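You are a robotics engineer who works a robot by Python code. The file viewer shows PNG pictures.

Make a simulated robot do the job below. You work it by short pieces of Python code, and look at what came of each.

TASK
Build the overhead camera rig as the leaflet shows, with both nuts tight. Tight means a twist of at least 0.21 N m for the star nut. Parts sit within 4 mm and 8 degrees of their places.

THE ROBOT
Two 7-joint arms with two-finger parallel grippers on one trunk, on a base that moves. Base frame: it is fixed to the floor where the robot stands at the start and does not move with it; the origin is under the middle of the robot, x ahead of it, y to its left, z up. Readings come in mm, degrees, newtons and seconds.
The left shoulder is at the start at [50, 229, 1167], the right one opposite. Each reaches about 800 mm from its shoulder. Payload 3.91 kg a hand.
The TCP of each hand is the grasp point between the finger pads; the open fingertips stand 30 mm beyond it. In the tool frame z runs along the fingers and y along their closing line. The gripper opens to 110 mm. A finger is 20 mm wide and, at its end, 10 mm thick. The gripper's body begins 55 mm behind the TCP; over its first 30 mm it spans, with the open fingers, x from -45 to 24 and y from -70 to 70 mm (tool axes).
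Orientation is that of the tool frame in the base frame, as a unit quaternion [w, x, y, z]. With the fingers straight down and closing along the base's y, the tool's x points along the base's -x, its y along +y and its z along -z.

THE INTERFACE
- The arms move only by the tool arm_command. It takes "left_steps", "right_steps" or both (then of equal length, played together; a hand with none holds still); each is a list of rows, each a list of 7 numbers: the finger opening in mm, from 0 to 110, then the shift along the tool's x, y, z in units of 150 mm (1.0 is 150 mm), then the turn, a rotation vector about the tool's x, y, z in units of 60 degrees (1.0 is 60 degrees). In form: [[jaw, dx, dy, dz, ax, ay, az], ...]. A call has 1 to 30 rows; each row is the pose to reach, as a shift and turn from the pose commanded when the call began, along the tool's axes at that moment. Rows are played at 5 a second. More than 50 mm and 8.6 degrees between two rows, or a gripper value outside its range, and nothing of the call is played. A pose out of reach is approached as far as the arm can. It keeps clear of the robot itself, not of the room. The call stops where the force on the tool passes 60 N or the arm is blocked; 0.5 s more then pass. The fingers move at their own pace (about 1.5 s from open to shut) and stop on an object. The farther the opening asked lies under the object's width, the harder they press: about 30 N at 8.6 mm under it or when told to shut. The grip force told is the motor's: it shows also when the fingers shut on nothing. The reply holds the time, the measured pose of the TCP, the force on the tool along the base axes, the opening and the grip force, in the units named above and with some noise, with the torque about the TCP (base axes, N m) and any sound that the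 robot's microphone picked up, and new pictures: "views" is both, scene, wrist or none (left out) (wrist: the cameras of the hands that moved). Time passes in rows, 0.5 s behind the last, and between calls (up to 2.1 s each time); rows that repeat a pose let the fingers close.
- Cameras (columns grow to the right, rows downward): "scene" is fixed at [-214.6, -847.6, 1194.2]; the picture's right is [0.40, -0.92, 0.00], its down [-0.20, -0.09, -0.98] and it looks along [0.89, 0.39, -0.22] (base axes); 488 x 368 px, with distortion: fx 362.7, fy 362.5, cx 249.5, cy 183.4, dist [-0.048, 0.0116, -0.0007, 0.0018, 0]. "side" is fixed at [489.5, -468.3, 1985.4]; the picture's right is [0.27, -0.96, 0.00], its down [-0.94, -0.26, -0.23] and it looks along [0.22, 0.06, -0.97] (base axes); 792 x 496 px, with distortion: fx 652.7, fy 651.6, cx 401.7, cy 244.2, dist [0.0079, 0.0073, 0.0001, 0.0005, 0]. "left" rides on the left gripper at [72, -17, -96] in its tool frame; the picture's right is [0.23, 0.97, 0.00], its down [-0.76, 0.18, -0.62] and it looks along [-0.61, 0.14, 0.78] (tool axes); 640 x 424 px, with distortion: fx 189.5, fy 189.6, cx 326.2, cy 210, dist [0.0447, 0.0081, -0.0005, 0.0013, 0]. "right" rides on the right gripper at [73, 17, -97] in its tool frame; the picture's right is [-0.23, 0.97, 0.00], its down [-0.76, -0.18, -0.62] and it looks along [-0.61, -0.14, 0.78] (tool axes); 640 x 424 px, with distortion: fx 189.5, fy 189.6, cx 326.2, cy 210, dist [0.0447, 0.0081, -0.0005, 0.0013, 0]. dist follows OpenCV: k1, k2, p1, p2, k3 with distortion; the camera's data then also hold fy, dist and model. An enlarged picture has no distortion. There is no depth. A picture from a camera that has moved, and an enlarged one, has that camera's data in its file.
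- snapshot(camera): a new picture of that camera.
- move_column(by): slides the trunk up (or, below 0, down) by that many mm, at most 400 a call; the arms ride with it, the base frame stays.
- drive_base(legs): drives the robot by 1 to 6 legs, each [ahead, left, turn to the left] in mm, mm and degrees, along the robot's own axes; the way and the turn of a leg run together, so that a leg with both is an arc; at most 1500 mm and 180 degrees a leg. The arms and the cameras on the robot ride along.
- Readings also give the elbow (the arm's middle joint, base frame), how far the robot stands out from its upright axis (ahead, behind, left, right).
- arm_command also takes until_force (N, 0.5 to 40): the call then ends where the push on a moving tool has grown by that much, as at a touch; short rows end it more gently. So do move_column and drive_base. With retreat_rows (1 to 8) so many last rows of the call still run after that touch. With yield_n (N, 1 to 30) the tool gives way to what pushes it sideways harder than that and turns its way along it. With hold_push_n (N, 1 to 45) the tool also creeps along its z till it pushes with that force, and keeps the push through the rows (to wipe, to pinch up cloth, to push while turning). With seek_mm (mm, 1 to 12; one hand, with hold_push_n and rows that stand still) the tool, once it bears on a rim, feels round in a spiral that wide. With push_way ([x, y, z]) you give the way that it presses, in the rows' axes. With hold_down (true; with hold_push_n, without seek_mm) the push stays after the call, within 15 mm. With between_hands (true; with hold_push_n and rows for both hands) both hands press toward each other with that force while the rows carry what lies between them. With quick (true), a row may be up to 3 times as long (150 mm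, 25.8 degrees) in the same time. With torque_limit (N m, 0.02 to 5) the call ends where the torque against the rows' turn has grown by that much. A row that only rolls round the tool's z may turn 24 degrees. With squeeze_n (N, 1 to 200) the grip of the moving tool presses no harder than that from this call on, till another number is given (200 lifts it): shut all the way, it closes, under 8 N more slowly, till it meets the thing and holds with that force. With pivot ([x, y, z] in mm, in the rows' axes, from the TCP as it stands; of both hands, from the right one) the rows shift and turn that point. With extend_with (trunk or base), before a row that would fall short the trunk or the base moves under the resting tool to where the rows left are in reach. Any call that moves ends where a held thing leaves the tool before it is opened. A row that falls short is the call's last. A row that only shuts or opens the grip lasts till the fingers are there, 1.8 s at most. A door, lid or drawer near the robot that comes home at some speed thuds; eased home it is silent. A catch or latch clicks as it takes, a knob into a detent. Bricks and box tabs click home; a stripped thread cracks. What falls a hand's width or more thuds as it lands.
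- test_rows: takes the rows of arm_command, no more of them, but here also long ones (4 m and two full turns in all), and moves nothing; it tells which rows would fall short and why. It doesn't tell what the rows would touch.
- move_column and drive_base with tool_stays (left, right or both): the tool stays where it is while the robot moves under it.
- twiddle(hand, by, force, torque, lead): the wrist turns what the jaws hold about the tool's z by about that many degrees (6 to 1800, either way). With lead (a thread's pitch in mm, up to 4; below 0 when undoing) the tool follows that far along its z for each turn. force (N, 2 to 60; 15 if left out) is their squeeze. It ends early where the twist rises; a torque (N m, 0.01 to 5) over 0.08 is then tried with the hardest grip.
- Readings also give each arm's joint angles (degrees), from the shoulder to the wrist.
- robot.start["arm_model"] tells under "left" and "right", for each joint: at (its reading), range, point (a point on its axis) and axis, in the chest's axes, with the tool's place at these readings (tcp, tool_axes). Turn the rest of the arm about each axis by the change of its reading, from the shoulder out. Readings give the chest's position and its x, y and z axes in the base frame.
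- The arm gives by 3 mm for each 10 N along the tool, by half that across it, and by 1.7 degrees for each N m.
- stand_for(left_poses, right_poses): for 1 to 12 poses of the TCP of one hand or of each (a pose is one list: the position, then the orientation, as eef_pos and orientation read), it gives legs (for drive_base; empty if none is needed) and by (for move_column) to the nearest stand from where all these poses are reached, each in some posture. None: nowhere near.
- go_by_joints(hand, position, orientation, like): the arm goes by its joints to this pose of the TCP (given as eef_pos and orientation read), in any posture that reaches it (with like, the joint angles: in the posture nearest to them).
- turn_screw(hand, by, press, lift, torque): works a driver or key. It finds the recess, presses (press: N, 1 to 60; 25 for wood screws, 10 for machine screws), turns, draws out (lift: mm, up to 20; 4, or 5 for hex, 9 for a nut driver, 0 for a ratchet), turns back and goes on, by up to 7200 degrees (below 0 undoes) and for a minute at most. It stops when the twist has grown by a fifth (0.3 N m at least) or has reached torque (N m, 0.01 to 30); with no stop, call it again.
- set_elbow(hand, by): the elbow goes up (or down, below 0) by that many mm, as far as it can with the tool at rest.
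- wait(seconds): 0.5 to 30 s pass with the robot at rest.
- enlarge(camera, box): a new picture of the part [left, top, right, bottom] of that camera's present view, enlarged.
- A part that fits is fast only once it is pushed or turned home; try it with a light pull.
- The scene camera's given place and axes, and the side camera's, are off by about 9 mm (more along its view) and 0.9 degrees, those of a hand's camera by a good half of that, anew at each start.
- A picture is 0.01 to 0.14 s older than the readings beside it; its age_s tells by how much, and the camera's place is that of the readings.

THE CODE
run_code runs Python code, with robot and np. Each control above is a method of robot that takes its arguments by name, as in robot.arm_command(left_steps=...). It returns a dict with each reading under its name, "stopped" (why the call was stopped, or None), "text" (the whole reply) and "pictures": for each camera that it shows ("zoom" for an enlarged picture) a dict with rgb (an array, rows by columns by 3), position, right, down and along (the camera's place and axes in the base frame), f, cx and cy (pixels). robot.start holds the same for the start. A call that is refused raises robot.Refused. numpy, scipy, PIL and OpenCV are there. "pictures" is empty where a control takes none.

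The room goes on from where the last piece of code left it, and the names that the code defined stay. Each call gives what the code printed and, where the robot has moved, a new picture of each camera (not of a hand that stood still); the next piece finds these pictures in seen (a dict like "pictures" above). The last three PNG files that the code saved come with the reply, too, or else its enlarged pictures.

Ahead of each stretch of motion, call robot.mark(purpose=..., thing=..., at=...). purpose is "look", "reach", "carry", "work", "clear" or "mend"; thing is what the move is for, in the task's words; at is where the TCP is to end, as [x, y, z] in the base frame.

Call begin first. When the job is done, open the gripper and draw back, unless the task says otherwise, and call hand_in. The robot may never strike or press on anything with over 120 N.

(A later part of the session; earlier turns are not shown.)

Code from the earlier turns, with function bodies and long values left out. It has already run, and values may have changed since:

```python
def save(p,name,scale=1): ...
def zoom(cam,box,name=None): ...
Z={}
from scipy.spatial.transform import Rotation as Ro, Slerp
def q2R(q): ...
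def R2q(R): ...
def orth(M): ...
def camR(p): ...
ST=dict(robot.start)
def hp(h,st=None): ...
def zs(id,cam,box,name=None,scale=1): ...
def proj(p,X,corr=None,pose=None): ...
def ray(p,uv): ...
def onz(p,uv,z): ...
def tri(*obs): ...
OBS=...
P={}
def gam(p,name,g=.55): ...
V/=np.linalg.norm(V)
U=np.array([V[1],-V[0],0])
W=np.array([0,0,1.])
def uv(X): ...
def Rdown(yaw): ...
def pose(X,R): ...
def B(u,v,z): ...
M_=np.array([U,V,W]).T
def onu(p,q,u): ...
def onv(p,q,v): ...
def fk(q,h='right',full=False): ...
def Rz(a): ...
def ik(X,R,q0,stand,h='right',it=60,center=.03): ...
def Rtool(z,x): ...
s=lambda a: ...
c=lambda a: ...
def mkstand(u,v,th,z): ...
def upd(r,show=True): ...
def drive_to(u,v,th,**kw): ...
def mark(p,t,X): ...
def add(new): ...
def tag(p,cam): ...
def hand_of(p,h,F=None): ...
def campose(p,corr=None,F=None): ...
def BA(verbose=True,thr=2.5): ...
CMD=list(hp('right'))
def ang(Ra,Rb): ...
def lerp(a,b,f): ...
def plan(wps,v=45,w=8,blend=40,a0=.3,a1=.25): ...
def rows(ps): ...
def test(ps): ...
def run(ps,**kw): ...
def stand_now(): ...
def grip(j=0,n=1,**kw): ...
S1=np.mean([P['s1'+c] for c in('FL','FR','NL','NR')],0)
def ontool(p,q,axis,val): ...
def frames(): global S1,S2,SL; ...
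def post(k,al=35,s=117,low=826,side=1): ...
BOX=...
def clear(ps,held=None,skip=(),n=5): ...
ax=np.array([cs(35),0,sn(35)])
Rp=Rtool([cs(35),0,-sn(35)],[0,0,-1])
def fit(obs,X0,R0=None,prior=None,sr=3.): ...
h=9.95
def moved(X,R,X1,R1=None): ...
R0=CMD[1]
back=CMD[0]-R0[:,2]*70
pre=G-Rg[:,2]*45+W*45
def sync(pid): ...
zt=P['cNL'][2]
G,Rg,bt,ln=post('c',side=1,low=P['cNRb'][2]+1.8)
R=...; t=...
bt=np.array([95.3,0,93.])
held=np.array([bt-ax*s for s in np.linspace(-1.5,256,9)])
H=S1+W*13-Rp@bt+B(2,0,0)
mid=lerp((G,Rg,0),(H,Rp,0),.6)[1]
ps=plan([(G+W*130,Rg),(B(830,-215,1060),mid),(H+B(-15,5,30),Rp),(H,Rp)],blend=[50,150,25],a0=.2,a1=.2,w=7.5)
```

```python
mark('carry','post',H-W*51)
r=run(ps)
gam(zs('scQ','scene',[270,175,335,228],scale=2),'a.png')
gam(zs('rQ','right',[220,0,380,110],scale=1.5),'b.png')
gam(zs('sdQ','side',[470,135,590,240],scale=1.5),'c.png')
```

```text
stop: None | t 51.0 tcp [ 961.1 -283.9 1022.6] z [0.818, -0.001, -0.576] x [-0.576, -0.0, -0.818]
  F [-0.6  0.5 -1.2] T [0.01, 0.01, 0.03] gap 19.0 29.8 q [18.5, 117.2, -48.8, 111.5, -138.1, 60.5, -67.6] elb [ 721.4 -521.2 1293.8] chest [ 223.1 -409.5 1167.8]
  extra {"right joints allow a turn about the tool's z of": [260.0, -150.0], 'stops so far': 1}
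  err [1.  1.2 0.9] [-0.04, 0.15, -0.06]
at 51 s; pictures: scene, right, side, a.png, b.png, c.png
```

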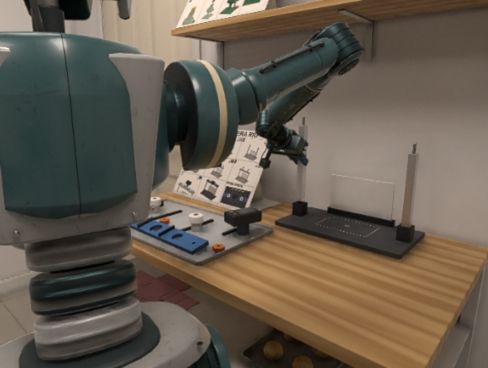

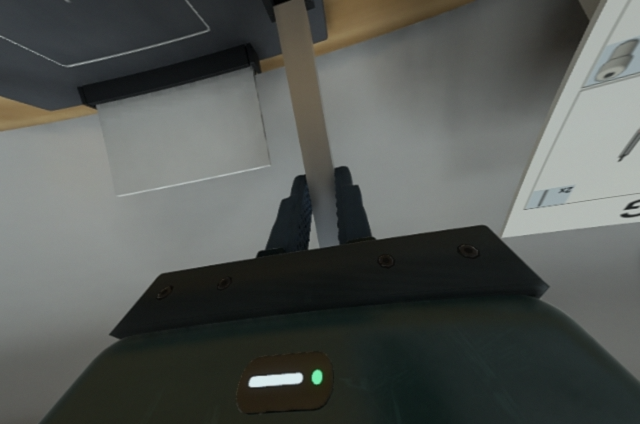

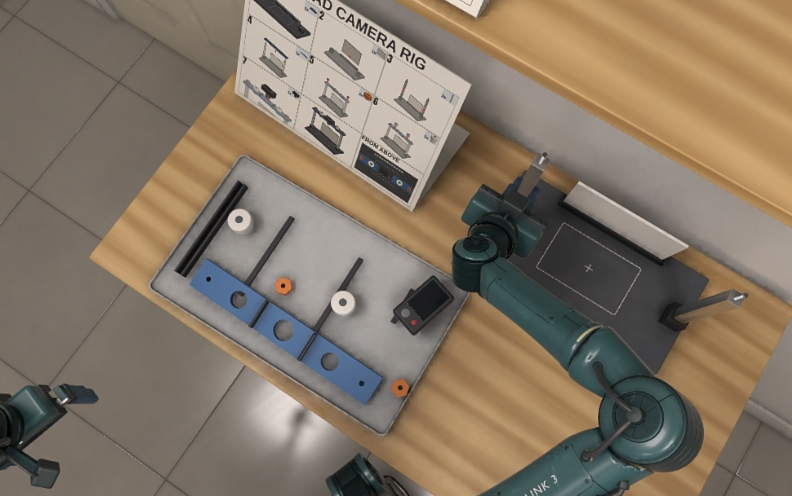

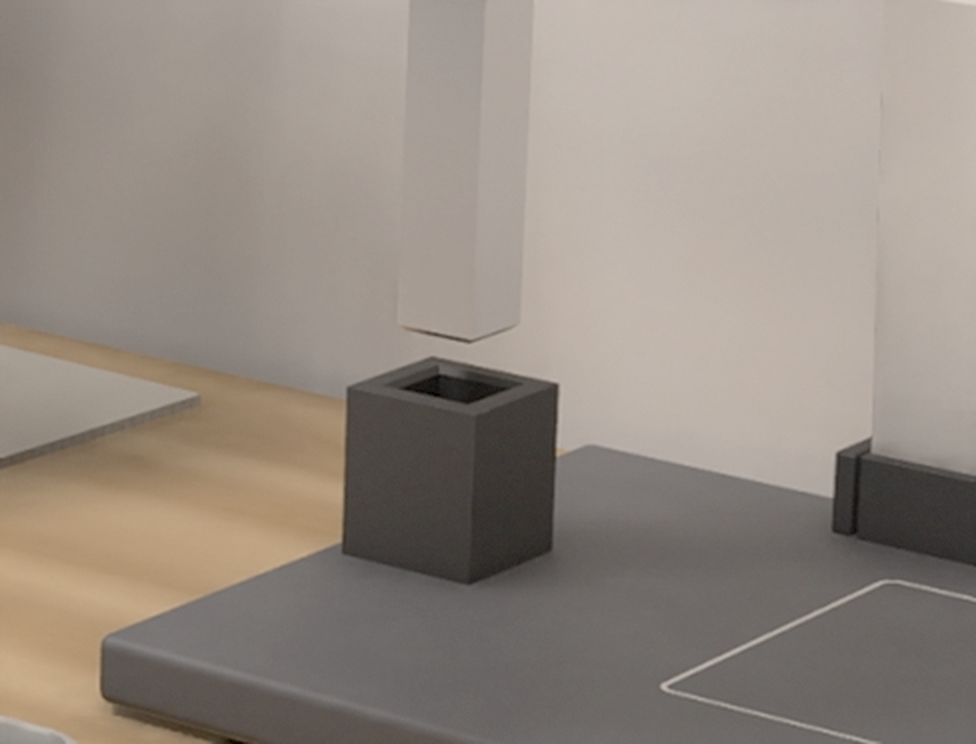

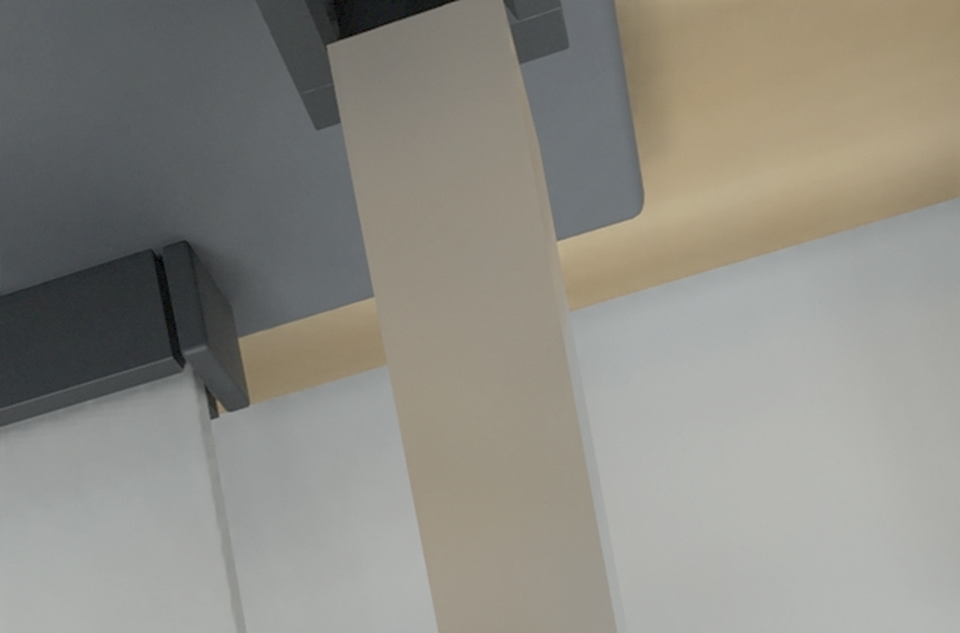

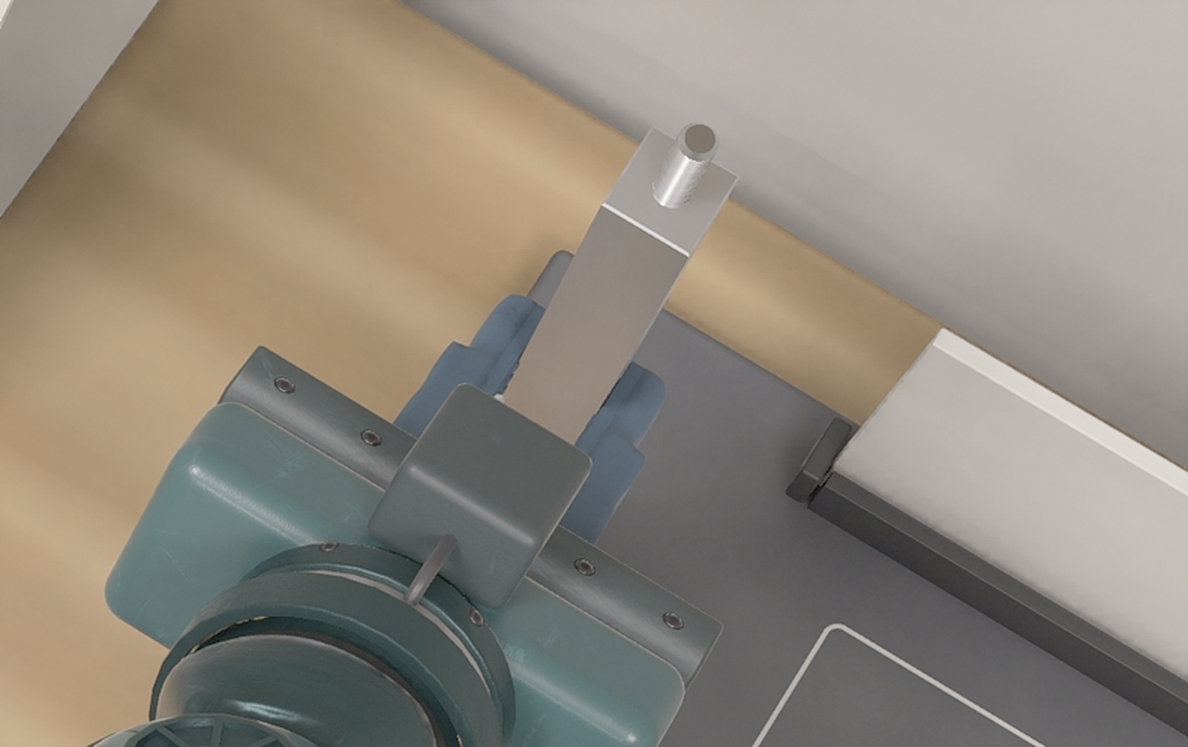

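```python
add({'s1FR':('rQ',316,130),'s1FL':('rQ',569,47)})
BA([]);frames()
X,R=fit([('scQ',(-h,h,0),(397,323)),('scQ',(-h,-h,0),(472,339)),('scQ',(h,-h,0),(520,323)),('rQ',(-h,-h,0),(328,45)),('sdQ',(-h,h,228.3),(602,205)),('sdQ',(h,h,228.3),(651,127)),('sdQ',(-h,-h,228.3),(690,257)),('sdQ',(h,-h,228.3),(739,177))],S1)
```

```text
s1FR [5.4 1. ] [-17.  -19.6]
s1FL [5.7 0.8] [-12.8 -20.8]
cost 68.5 506 [('cNRb', 'rC', [4.4, -1.4])]
{('right', 43.8): [-0.23, -0.18, 0.25, 0.01, 0.05, 0.04], ('right', 51.0): [0.16, 0.24, 0.07, 0.04, -0.03, 0.01]}
[ 979.5 -285.3  877.3] [ 979.6 -615.9  877.4] [1060.8 -450.6  857. ]
fit at [ 982.9 -283.7  890.9] offset [ 3.4  1.6 13.6] rot [-0.14, 0.31, 0.46] res [0.2 0.1 0.2 0.1 0.2 0.2 0.1 0. ]
at 51 s; pictures: none, as the robot has not moved
```

```python
p1,R1=moved(X,R,S1+W*8)
r=run(plan([(p1,R1),(p1-W*49,R1)],v=5,blend=3,a0=.5,a1=.5),until_force=8)
gam(zs('scQ','scene',[270,175,335,228],scale=2),'a.png')
gam(zs('rS1','right',[220,0,380,110],scale=1.5),'b.png')
```

```text
stop: None | t 54.0 tcp [ 956.5 -284.   970.6] z [0.823, -0.006, -0.568] x [-0.568, 0.003, -0.823]
  F [-0.6 -0.3  4.3] T [-0.02, -0.01, -0.03] gap 19.0 30.4 q [16.1, 110.8, -52.0, 110.6, -146.7, 62.4, -60.5] elb [ 740.3 -512.7 1262.4] chest [ 222.6 -409.7 1167.9]
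  extra {"right joints allow a turn about the tool's z of": [250.0, -170.0], 'stops so far': 1}
  err [0.5 2.8 3.5] [-0.2, -0.06, 0.1]
at 54 s; pictures: scene, right, side, a.png, b.png
```

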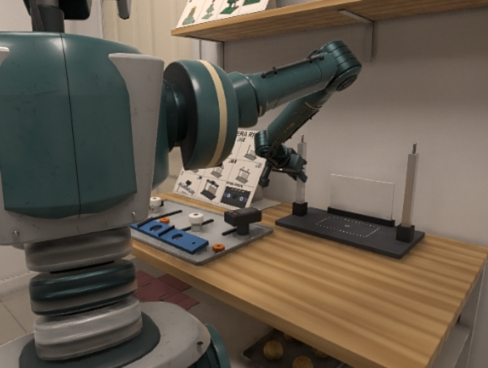

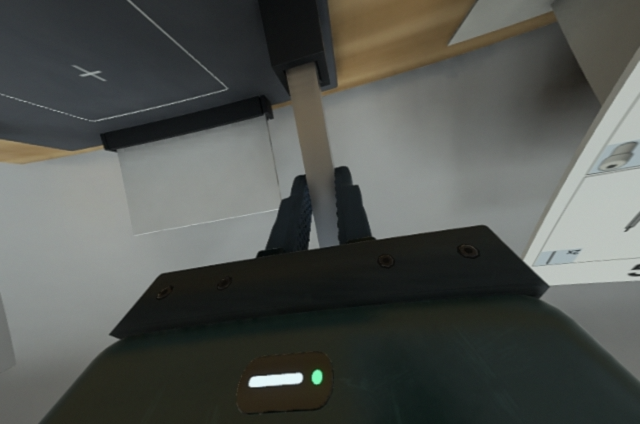

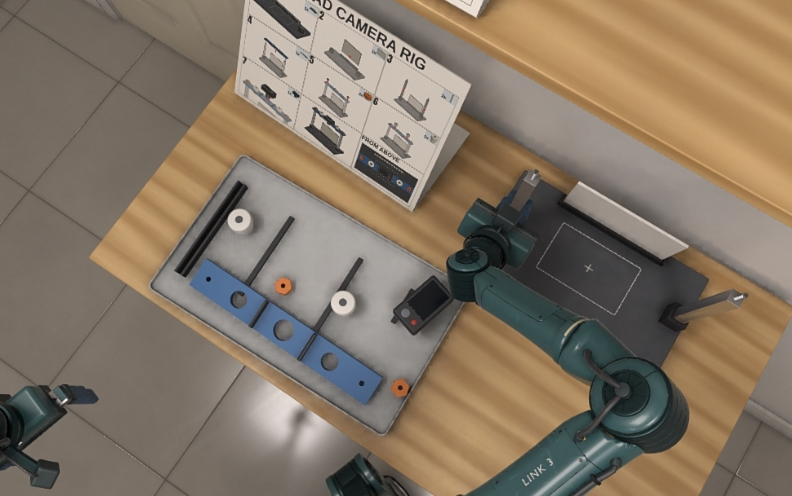

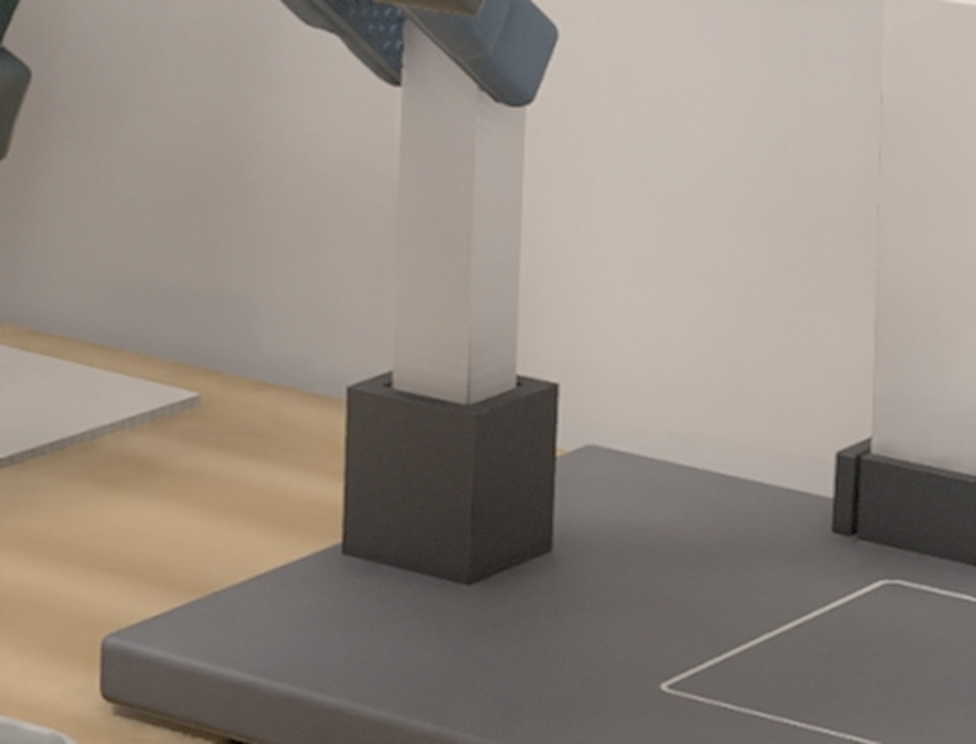

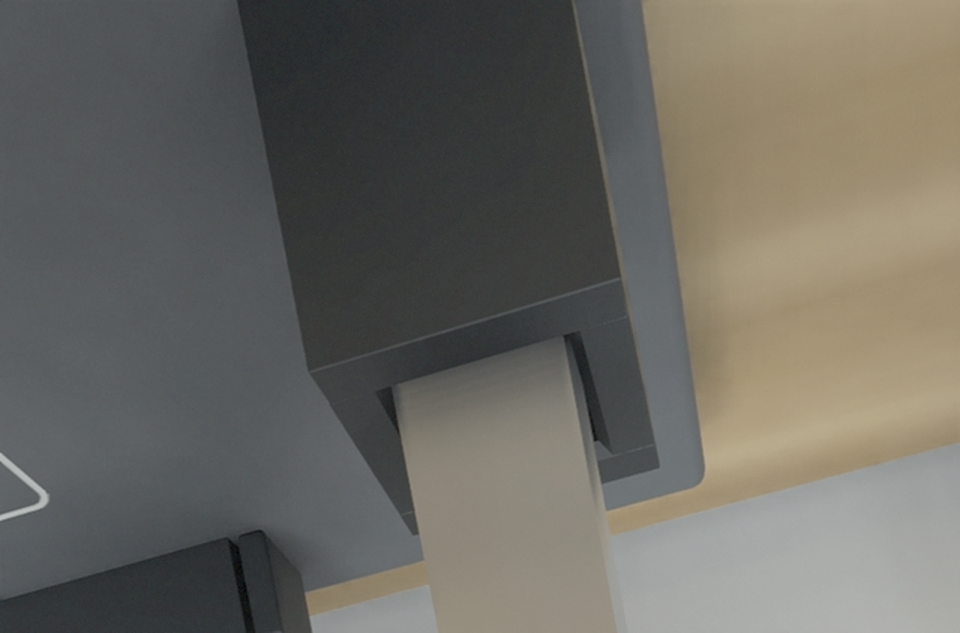

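```python
add({'s1NR':('rS1',308,372),'s1NL':('rS1',621,277),'s1FL':('rS1',659,467),'s1FR':('rS1',413,535)})
BA(['bNL','bFL','bNR','bFR','hL','hR']);frames()
BOX['p1']=([968,-297,0],[991,-274,1097])
def bridge():
    C=np.mean([P[n] for n in('bNL','bFL','bNR','bFR')],0);x=P['bNL']+P['bFL']-P['bNR']-P['bFR'];x[2]=0;x/=np.linalg.norm(x)
    y=P['bFL']+P['bFR']-P['bNL']-P['bNR'];y-=x*(x@y);wd=np.linalg.norm(y)/2;y/=np.linalg.norm(y)
    return C,np.array([x,y,np.cross(x,y)]).T,wd
C,Rg,wd=bridge();print(uv(C),wd,np.round(M_.T@Rg,3).tolist())
G=C-Rg[:,2]*22.5
R0=CMD[1];back=CMD[0]-R0[:,2]*70+W*4
mark('clear','post',back)
r=run([(CMD[0]+W*2,R0,34),(CMD[0]+W*2.4-R0[:,2]*1,R0,34)])
mid=lerp((G,Rg,0),(back,R0,0),.45)[1]
ps=plan([(back,R0,36),(B(720,-150,1040),mid,66),(G-Rg[:,2]*70,Rg,66),(G-Rg[:,2]*18,Rg,66)],blend=[25,150,35],a1=.2,w=8);test(ps);clear(ps[2:])
mark('reach','bridge',G)
r=run(ps)
zs('rB1','right',[200,0,440,260],'a.png',1.5)
a=zs('sdT1','side',[505,160,565,200]);b=zs('sdT2','side',[705,278,765,318]);save(np.vstack([a['rgb'],b['rgb']]),'b.png')
a=zs('scT1','scene',[286,130,322,157]);b=zs('scT2','scene',[396,138,432,165]);save(np.hstack([a['rgb'],b['rgb']]),'c.png',1.5);a['scale']=b['scale']=1.5
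```

```text
s1NR [-9.7  2.7] [-28.5 -22.2]
s1NL [-11.8   4.7] [-26.  -22.5]
s1FL [-7.8  2.3] [-18.9 -17. ]
s1FR [-8.2  1.9] [-22.2 -16.1]
cost 70.7 520 [('cNRb', 'rC', [4.4, -1.4])]
bNL [564.8 131.5 835. ] [0.5 0.4 0.6]
bFL [619.2 131.1 846.7] [0.4 0.4 0.6]
bNR [ 563.4 -248.4  834.5] [0.5 0.4 0.7]
bFR [ 617.6 -248.6  846.6] [0.5 0.4 0.6]
hL [591.6 106.5 841.2] [0.4 0.4 0.6]
hR [ 589.9 -223.5  841.2] [0.5 0.4 0.6]
{('right', 51.0): [0.22, 0.42, 0.04, 0.07, -0.04, 0.03], ('right', 54.0): [-0.21, -0.71, -0.01, -0.05, 0.02, -0.02]}
[ 979.5 -285.   877.3] [ 979.7 -615.7  877.3] [1060.8 -450.4  856.9]
[591.3 -58.6 840.7] 55.57256929039271 [[0.004, 0.977, 0.214], [1.0, -0.004, -0.001], [0.0, 0.214, -0.977]]
stop: None | t 54.7 tcp [ 956.5 -285.1  970.9] z [0.824, -0.007, -0.566] x [-0.566, 0.002, -0.825]
  F [ 0.1  0.1 -0.1] T [0.03, -0.0, -0.01] gap 34.4 0.0 q [16.1, 111.0, -52.1, 111.0, -146.8, 62.5, -60.2] elb [ 737. -514. 1267.] chest [ 222.9 -409.6 1167.8]
  extra {"right joints allow a turn about the tool's z of": [250.0, -160.0], 'stops so far': 1}
  err [ 0.9 -1.1 -2.7] [-0.08, -0.17, -0.06]
18 rows: every row is in reach
clear [(10, 'table', 15, 0), (49, 'p1', 0, 0), (59, 'l2', 15, 1), (90, 'campart', 0, 18), (95, 'leaf1', 2, 3)]
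stop: None | t 59.7 tcp [583.2 -58.9 877.2] z [0.212, -0.003, -0.977] x [0.002, 1.0, -0.003]
  F [ 0.3 -0.1  0. ] T [-0.01, 0.01, 0.03] gap 65.2 0.1 q [77.0, 51.3, -93.0, 109.1, -110.9, 89.0, 44.9] elb [ 732.3 -284.1 1116.5] chest [ 225.5 -410.1 1165.1]
  extra {"right joints allow a turn about the tool's z of": [130.0, -220.0], 'stops so far': 1}
  err [ 0.6 -0.3 -3.1] [-0.15, 0.12, 0.13]
at 60 s; pictures: scene, right, side, a.png, b.png, c.png
```

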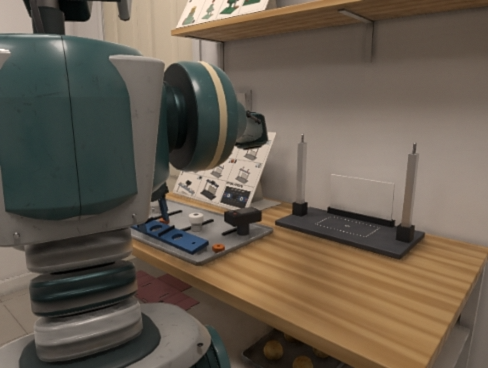

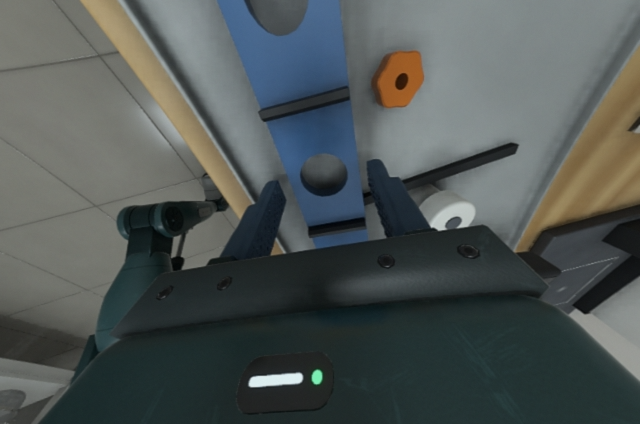

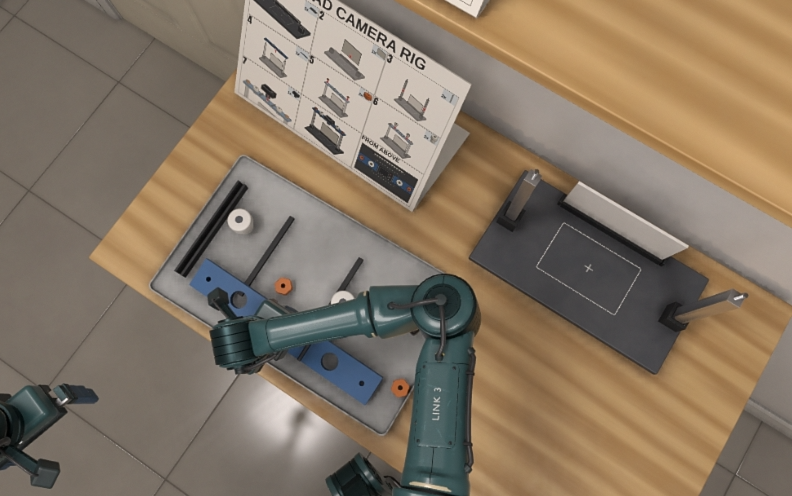

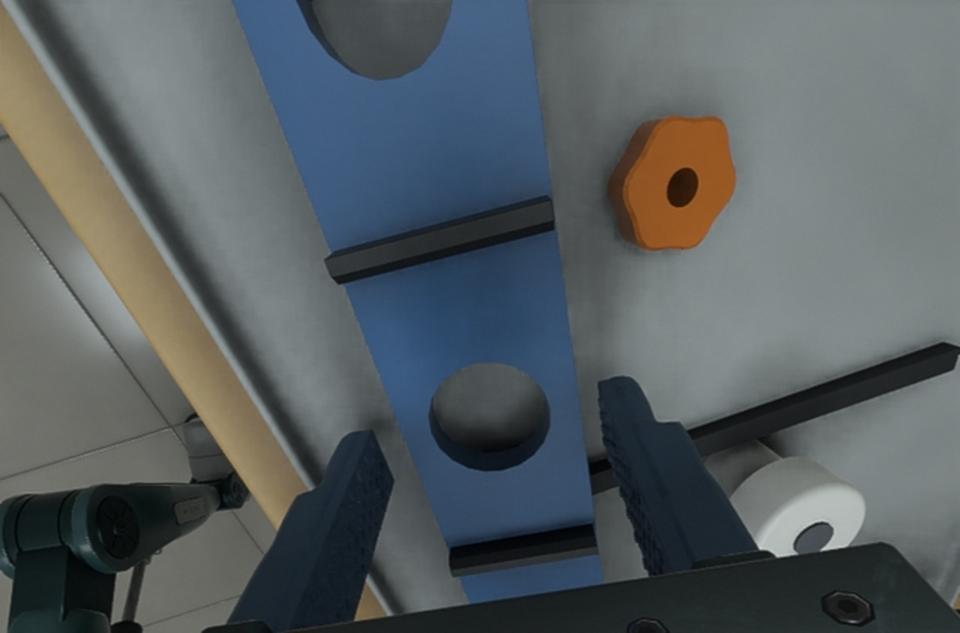

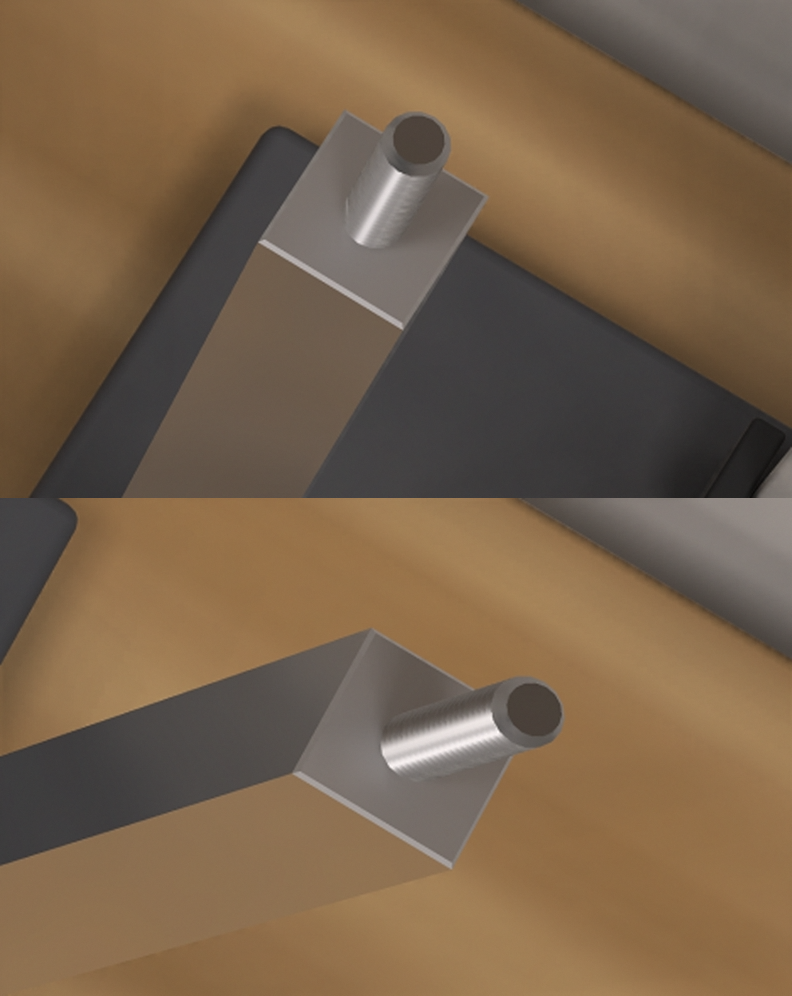

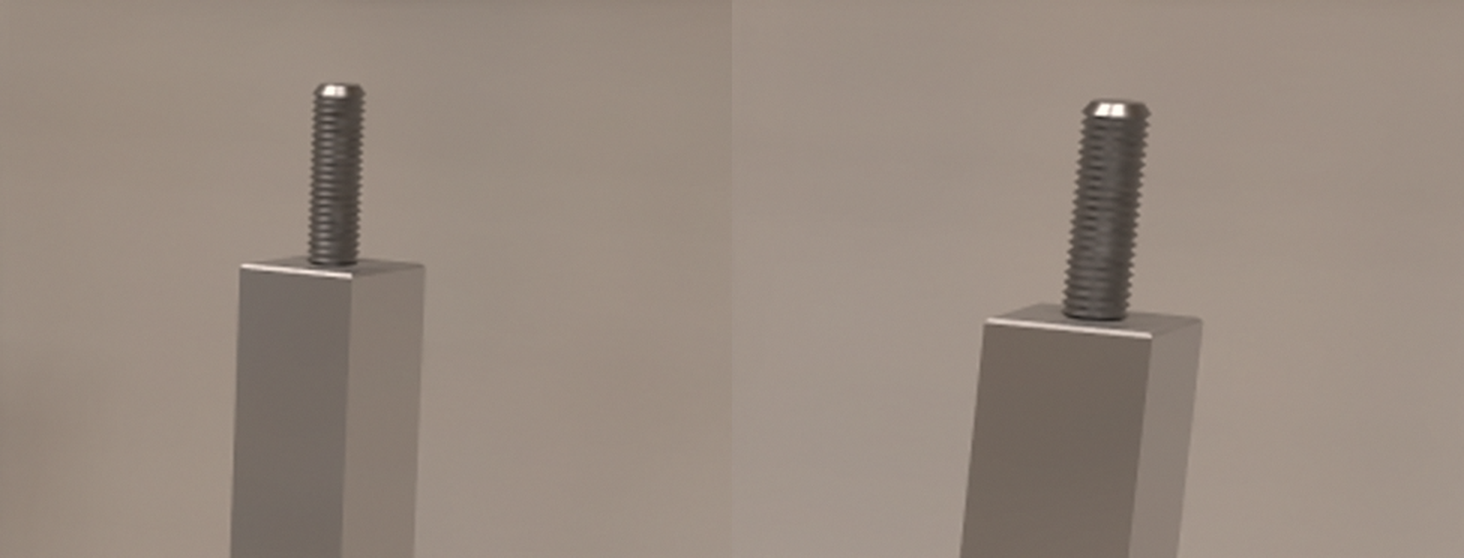

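```python
OBS['T1']=[('sdT1',418.5,139.5),('scT1',339.5,85)];OBS['T2']=[('sdT2',534,709.5-498),('scT2',1117-732,101)]
OBS['q1NL']=[('sdT1',259,242),('scT1',240,267)];OBS['q1NR']=[('sdT1',403,330),('scT1',352,278)]
OBS['q2NL']=[('sdT2',293,773-498),('scT2',985-732,322)];OBS['q2NR']=[('sdT2',452,869-498),('scT2',1152-732,338)]
add({'n1':('rB1',682.5,187),'l2':('rB1',813,538)})
BA(['T1','T2','q1NL','q1NR','q2NL','q2NR','cNRb']);frames()
print(np.linalg.norm(P['T1']-P['T2']),np.linalg.norm(P['hL']-P['hR']))
from scipy.ndimage import map_coordinates
for n,pid in(('T1','scT1'),('T2','scT2')):
    zz=np.linspace(3,26,461);q=(proj(Z[pid],P[n]-zz[:,None]*W-U*3.7-V*1.5)+.5)/1.5-.5
    g=map_coordinates(Z[pid]['rgb'].mean(2),[q[:,1],q[:,0]],order=1);g-=g.mean()
    pp=np.linspace(.8,4,641);print('pitch',pp[np.argmax([abs((g*np.exp(2j*np.pi*zz/p)).sum()) for p in pp])])
C,Rg,wd=bridge();sync('rB1');t,R=CMD
def onpl(p,q,X,n):
    t,d=ray(p,q);return t+d*((X-t)@n)/(d@n)
print('centre in tool',R.T@(C-t))
print([Rg.T@(onpl('rB1',q,C,Rg[:,2])-C) for q in[(232,0),(527,0),(468,604),(603,584),(430,420),(550,412),(490,362),(492,471)]])
print('hole dia',np.linalg.norm(onz('rH',(638.5,151),841)-onz('rH',(669.5,151),841)))
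```

```text
n1 [-0.9  1.6] [-2.   7.4]
l2 [-1.4  3.2] [-3.1  5. ]
cost 72.7 554 [('cNRb', 'rC', [4.4, -1.4])]
T1 [ 979.6 -285.1 1094.5] [0.5 0.4 0.4]
T2 [ 979.9 -615.5 1094.8] [0.6 0.5 0.4]
q1NL [ 969.5 -275.2 1067.2] [0.5 0.4 0.4]
q1NR [ 969.4 -295.2 1067.1] [0.5 0.4 0.4]
q2NL [ 970.1 -605.6 1067.2] [0.6 0.5 0.4]
q2NR [ 970.  -625.6 1067.2] [0.6 0.5 0.4]
cNRb [ 786.9 -127.   823.7] [0.4 0.3 0.5]
{('right', 54.0): [-0.2, -0.71, -0.01, -0.05, 0.03, -0.02], ('right', 59.7): [-0.32, -0.09, 0.14, -0.01, -0.01, -0.05]}
[ 979.6 -285.   877.3] [ 979.7 -615.6  877.4] [1060.8 -450.3  857. ]
330.39199251224903 330.0803552773388
pitch 1.25
pitch 1.25
centre in tool [ 0.6  0.5 37.6]
[array([100.2, -28.1,  -0. ]), array([87.4, 27.9,  0. ]), array([-82.1, -29.1,  -0. ]), array([-82.1,  27.5,   0. ]), array([  4.3, -18.3,  -0. ]), array([-1.2, 18.5, -0. ]), array([18.3,  4.2, -0. ]), array([-18.5,  -3.8,   0. ])]
hole dia 9.519321509570641
at 60 s; pictures: none, as the robot has not moved
```

```python
G=C-Rg[:,2]*22.3
r=run(plan([(G,Rg)],v=5,a0=.5,a1=.4),until_force=4)
r=grip(0)
t,R=hp('right');print('centre in tool',R.T@(C-t),np.degrees(Ro.from_matrix(R.T@Rg).as_rotvec()).round(2).tolist())
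zs('rB2','right',[200,0,440,260],'a.png',1.5)
```

```text
stop: None | t 61.0 tcp [585.5 -59.3 863.9] z [0.212, -0.003, -0.977] x [0.002, 1.0, -0.003]
  F [0.5 0.1 0. ] T [0.0, 0.02, -0.02] gap 65.2 0.2 q [75.5, 51.2, -93.6, 107.9, -112.4, 87.2, 44.5] elb [ 734.3 -284.7 1110.9] chest [ 225.5 -410.1 1165. ]
  extra {"right joints allow a turn about the tool's z of": [130.0, -220.0], 'stops so far': 1}
  err [-1.1 -0.7  1.4] [-0.15, 0.12, 0.13]
stop: None | t 62.1 tcp [585.7 -59.  863.9] z [0.212, -0.0, -0.977] x [0.001, 1.0, 0.0]
  F [ 0.3 -0.1 -0.1] T [-0.04, 0.08, 0.0] gap 55.6 29.5 q [75.5, 51.1, -93.6, 107.9, -112.5, 87.2, 44.5] elb [ 734.3 -284.7 1110.9] chest [ 225.5 -410.2 1165. ]
  extra {'left_mean force': [0.3, 0.02, -0.01], 'right_mean force': [0.0, -0.11, 0.2], "right joints allow a turn about the tool's z of": [130.0, -220.0], 'stops so far': 1}
  err [-0.8 -0.5  1.4] [0.01, 0.15, 0.15]
centre in tool [ 0.4  0.6 23.9] [-0.15, -0.04, 0.15]
at 62 s; pictures: scene, right, side, a.png
```

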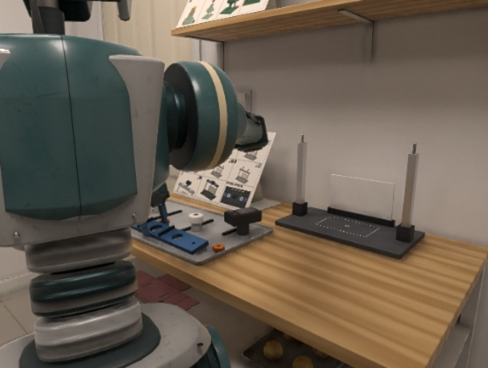

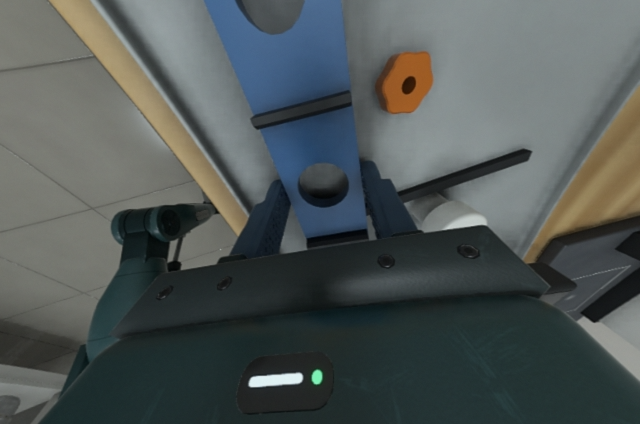

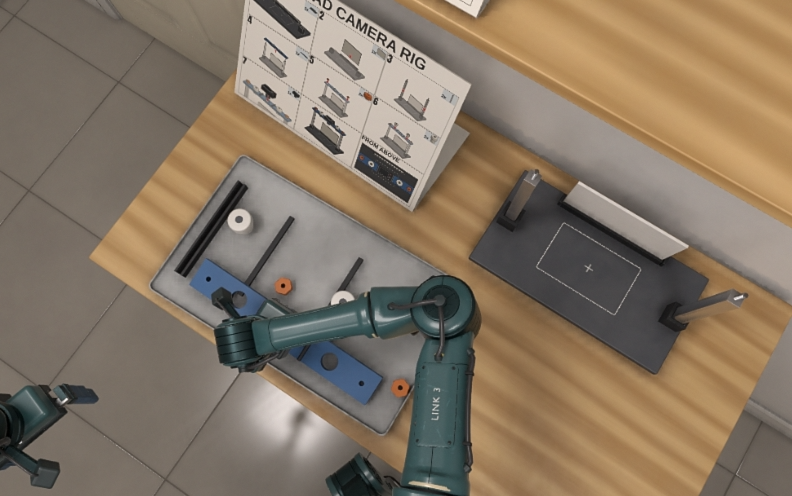

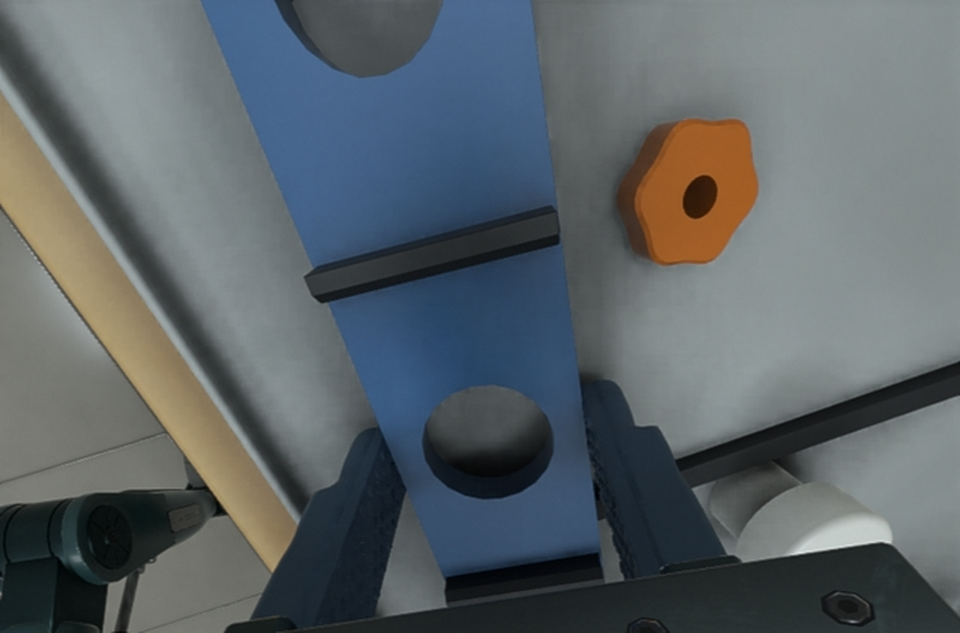

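```python
TM=(P['T1']+P['T2'])/2
Rb=Rtool([0,0,-1],uv(P['T1']-P['T2'])*[1,1,0])
held=np.array([[x,y,36] for x in np.linspace(-190,190,13) for y in(-28,28)])
Hb=TM+W*(12+23.9+6)
pre=Hb+B(-70,0,16)
ps=plan([(CMD[0]+W*110,Rb),(B(760,-330,1130),Rb),(pre,Rb)],v=36,blend=[50,150],a0=.12,a1=.2);test(ps+[(Hb,Rb,0),(Hb-W*35,Rb,0)]);clear(ps[3:],held)
mark('carry','bridge',Hb-W*33)
r=run(ps)
zs('rB3','right',[200,0,440,260],'a.png',1.5)
gam(zs('scQ','scene',[265,100,440,190],scale=2),'b.png')
```

```text
26 rows: every row is in reach
clear [(30, 'table', 0, 50), (32, 'shelf', 20, 25), (36, 'p1', 20, 49), (36, 'p2', 20, 29), (44, 'l2', 0, 35)]
stop: None | t 67.3 tcp [ 910.4 -451.6 1151.4] z [0.001, 0.002, -1.0] x [0.001, 1.0, 0.002]
  F [-0.1 -0.1 -3.6] T [-0.02, 0.03, -0.01] gap 55.6 29.6 q [53.1, 128.3, -52.0, 82.3, -69.0, 99.7, -51.8] elb [ 668.3 -616.5 1283.9] chest [ 224.2 -411.6 1167.5]
  extra {"right joints allow a turn about the tool's z of": [240.0, -120.0], 'stops so far': 1}
  err [ 0.7 -1.3 -1.2] [0.09, -0.07, -0.13]
at 67 s; pictures: scene, right, side, a.png, b.png
```

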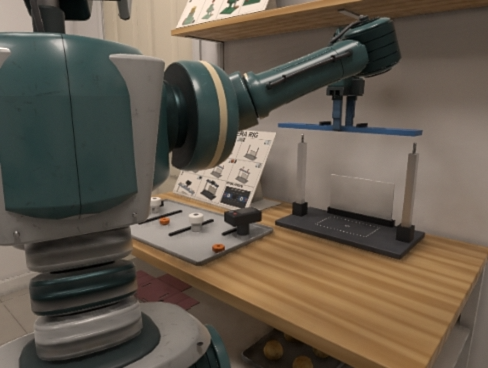

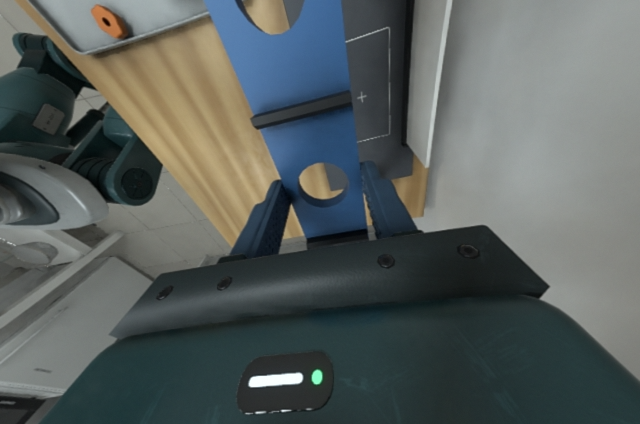

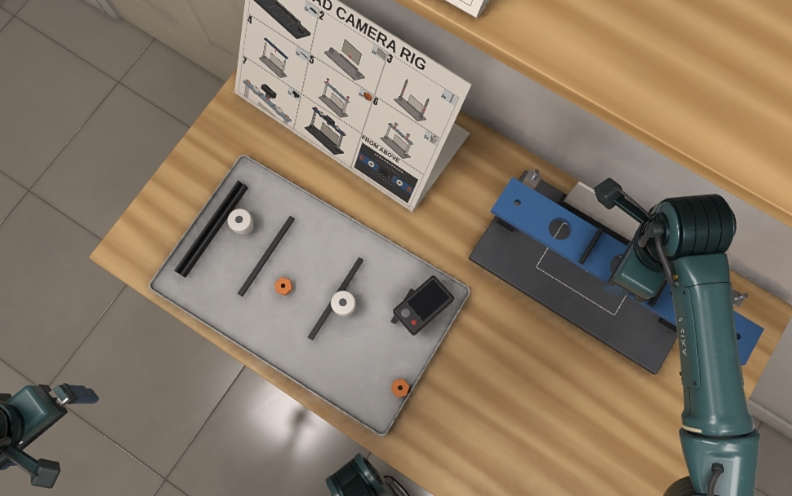

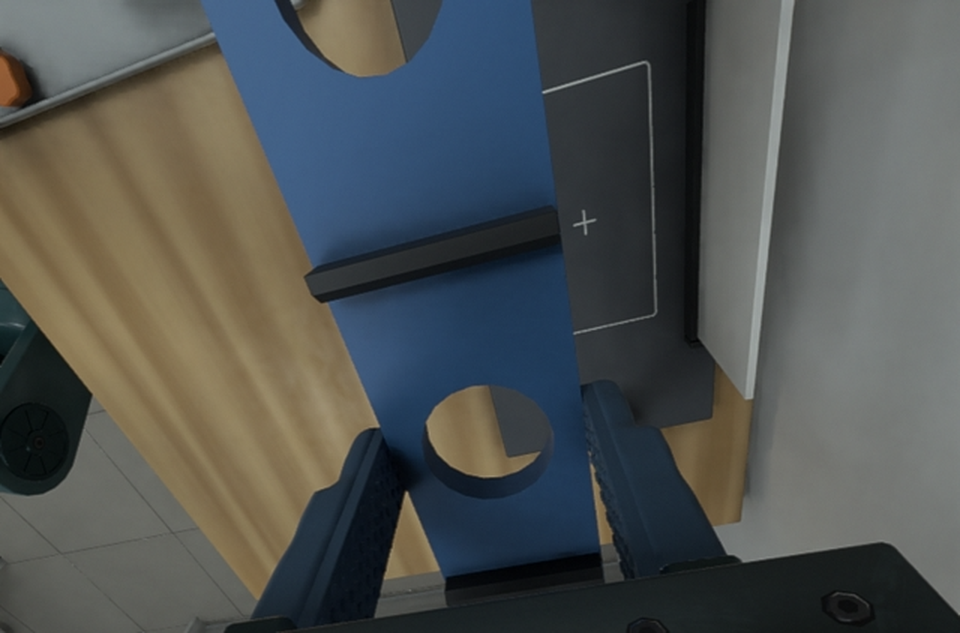

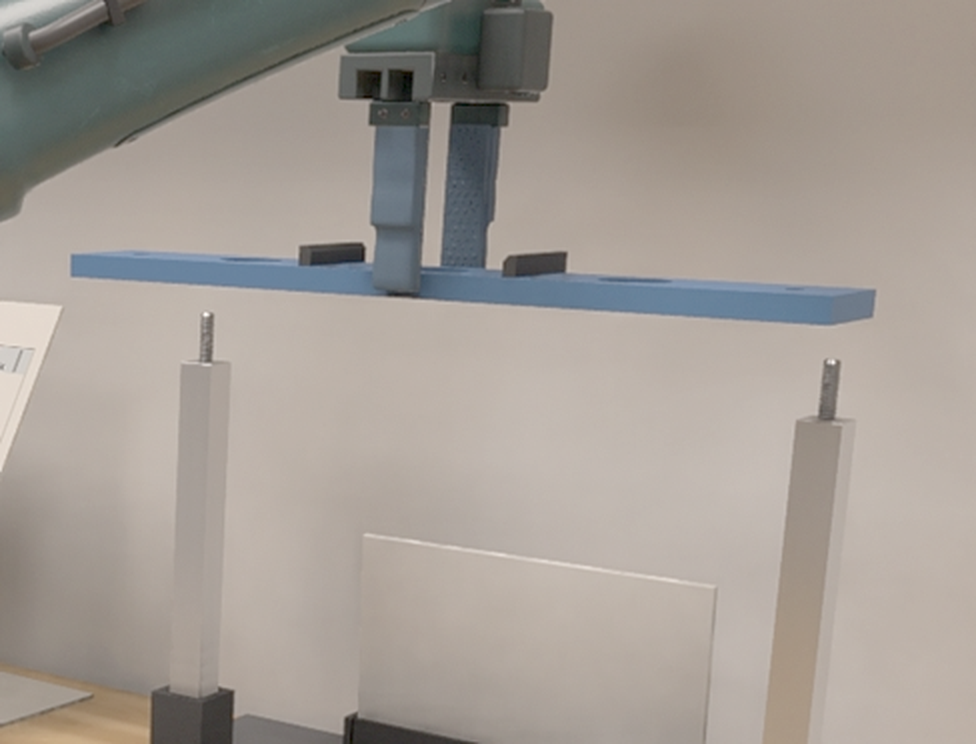

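```python
r=run(plan([(Hb+B(-10,0,8),Rb),(Hb,Rb)],v=25,blend=10,a0=.3,a1=.25))
def two(cam,ids,boxes,name,scale=1,g=.7,vert=False):
    a=[zs(i,cam,b,scale=scale) for i,b in zip(ids,boxes)];im=(np.vstack if vert else np.hstack)([p['rgb'] for p in a])
    save((255*(im/255.)**g).astype(np.uint8),name,scale)
def boxat(cam,X,w,h_):
    q=proj(tag(dict(robot.start['pictures'][cam]),cam),X);H_,W_=robot.start['pictures'][cam]['rgb'].shape[:2]
    x=float(np.clip(q[0]-w/2,0,W_-w));y=float(np.clip(q[1]-h_/2,0,H_-h_));return [round(x),round(y),round(x+w),round(y+h_)]
two('side',['h1','h2'],[boxat('side',P[n]+W*15,100,63) for n in('T1','T2')],'a.png',vert=True)
two('scene',['k1','k2'],[boxat('scene',P[n]+W*5,44,33) for n in('T1','T2')],'b.png',1.5)
```

```text
stop: None | t 69.0 tcp [ 979.  -451.1 1136.6] z [0.001, 0.002, -1.0] x [0.001, 1.0, 0.002]
  F [-0.7  0.5 -3.1] T [-0.01, -0.01, -0.01] gap 55.6 29.7 q [44.1, 117.1, -46.4, 61.1, -73.5, 99.9, -62.1] elb [ 709.9 -573.8 1269.1] chest [ 224.1 -411.6 1167.5]
  extra {"right joints allow a turn about the tool's z of": [290.0, -110.0], 'stops so far': 1}
  err [-0.7 -0.8  0. ] [0.09, -0.07, -0.13]
at 69 s; pictures: scene, right, side, a.png, b.png
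```

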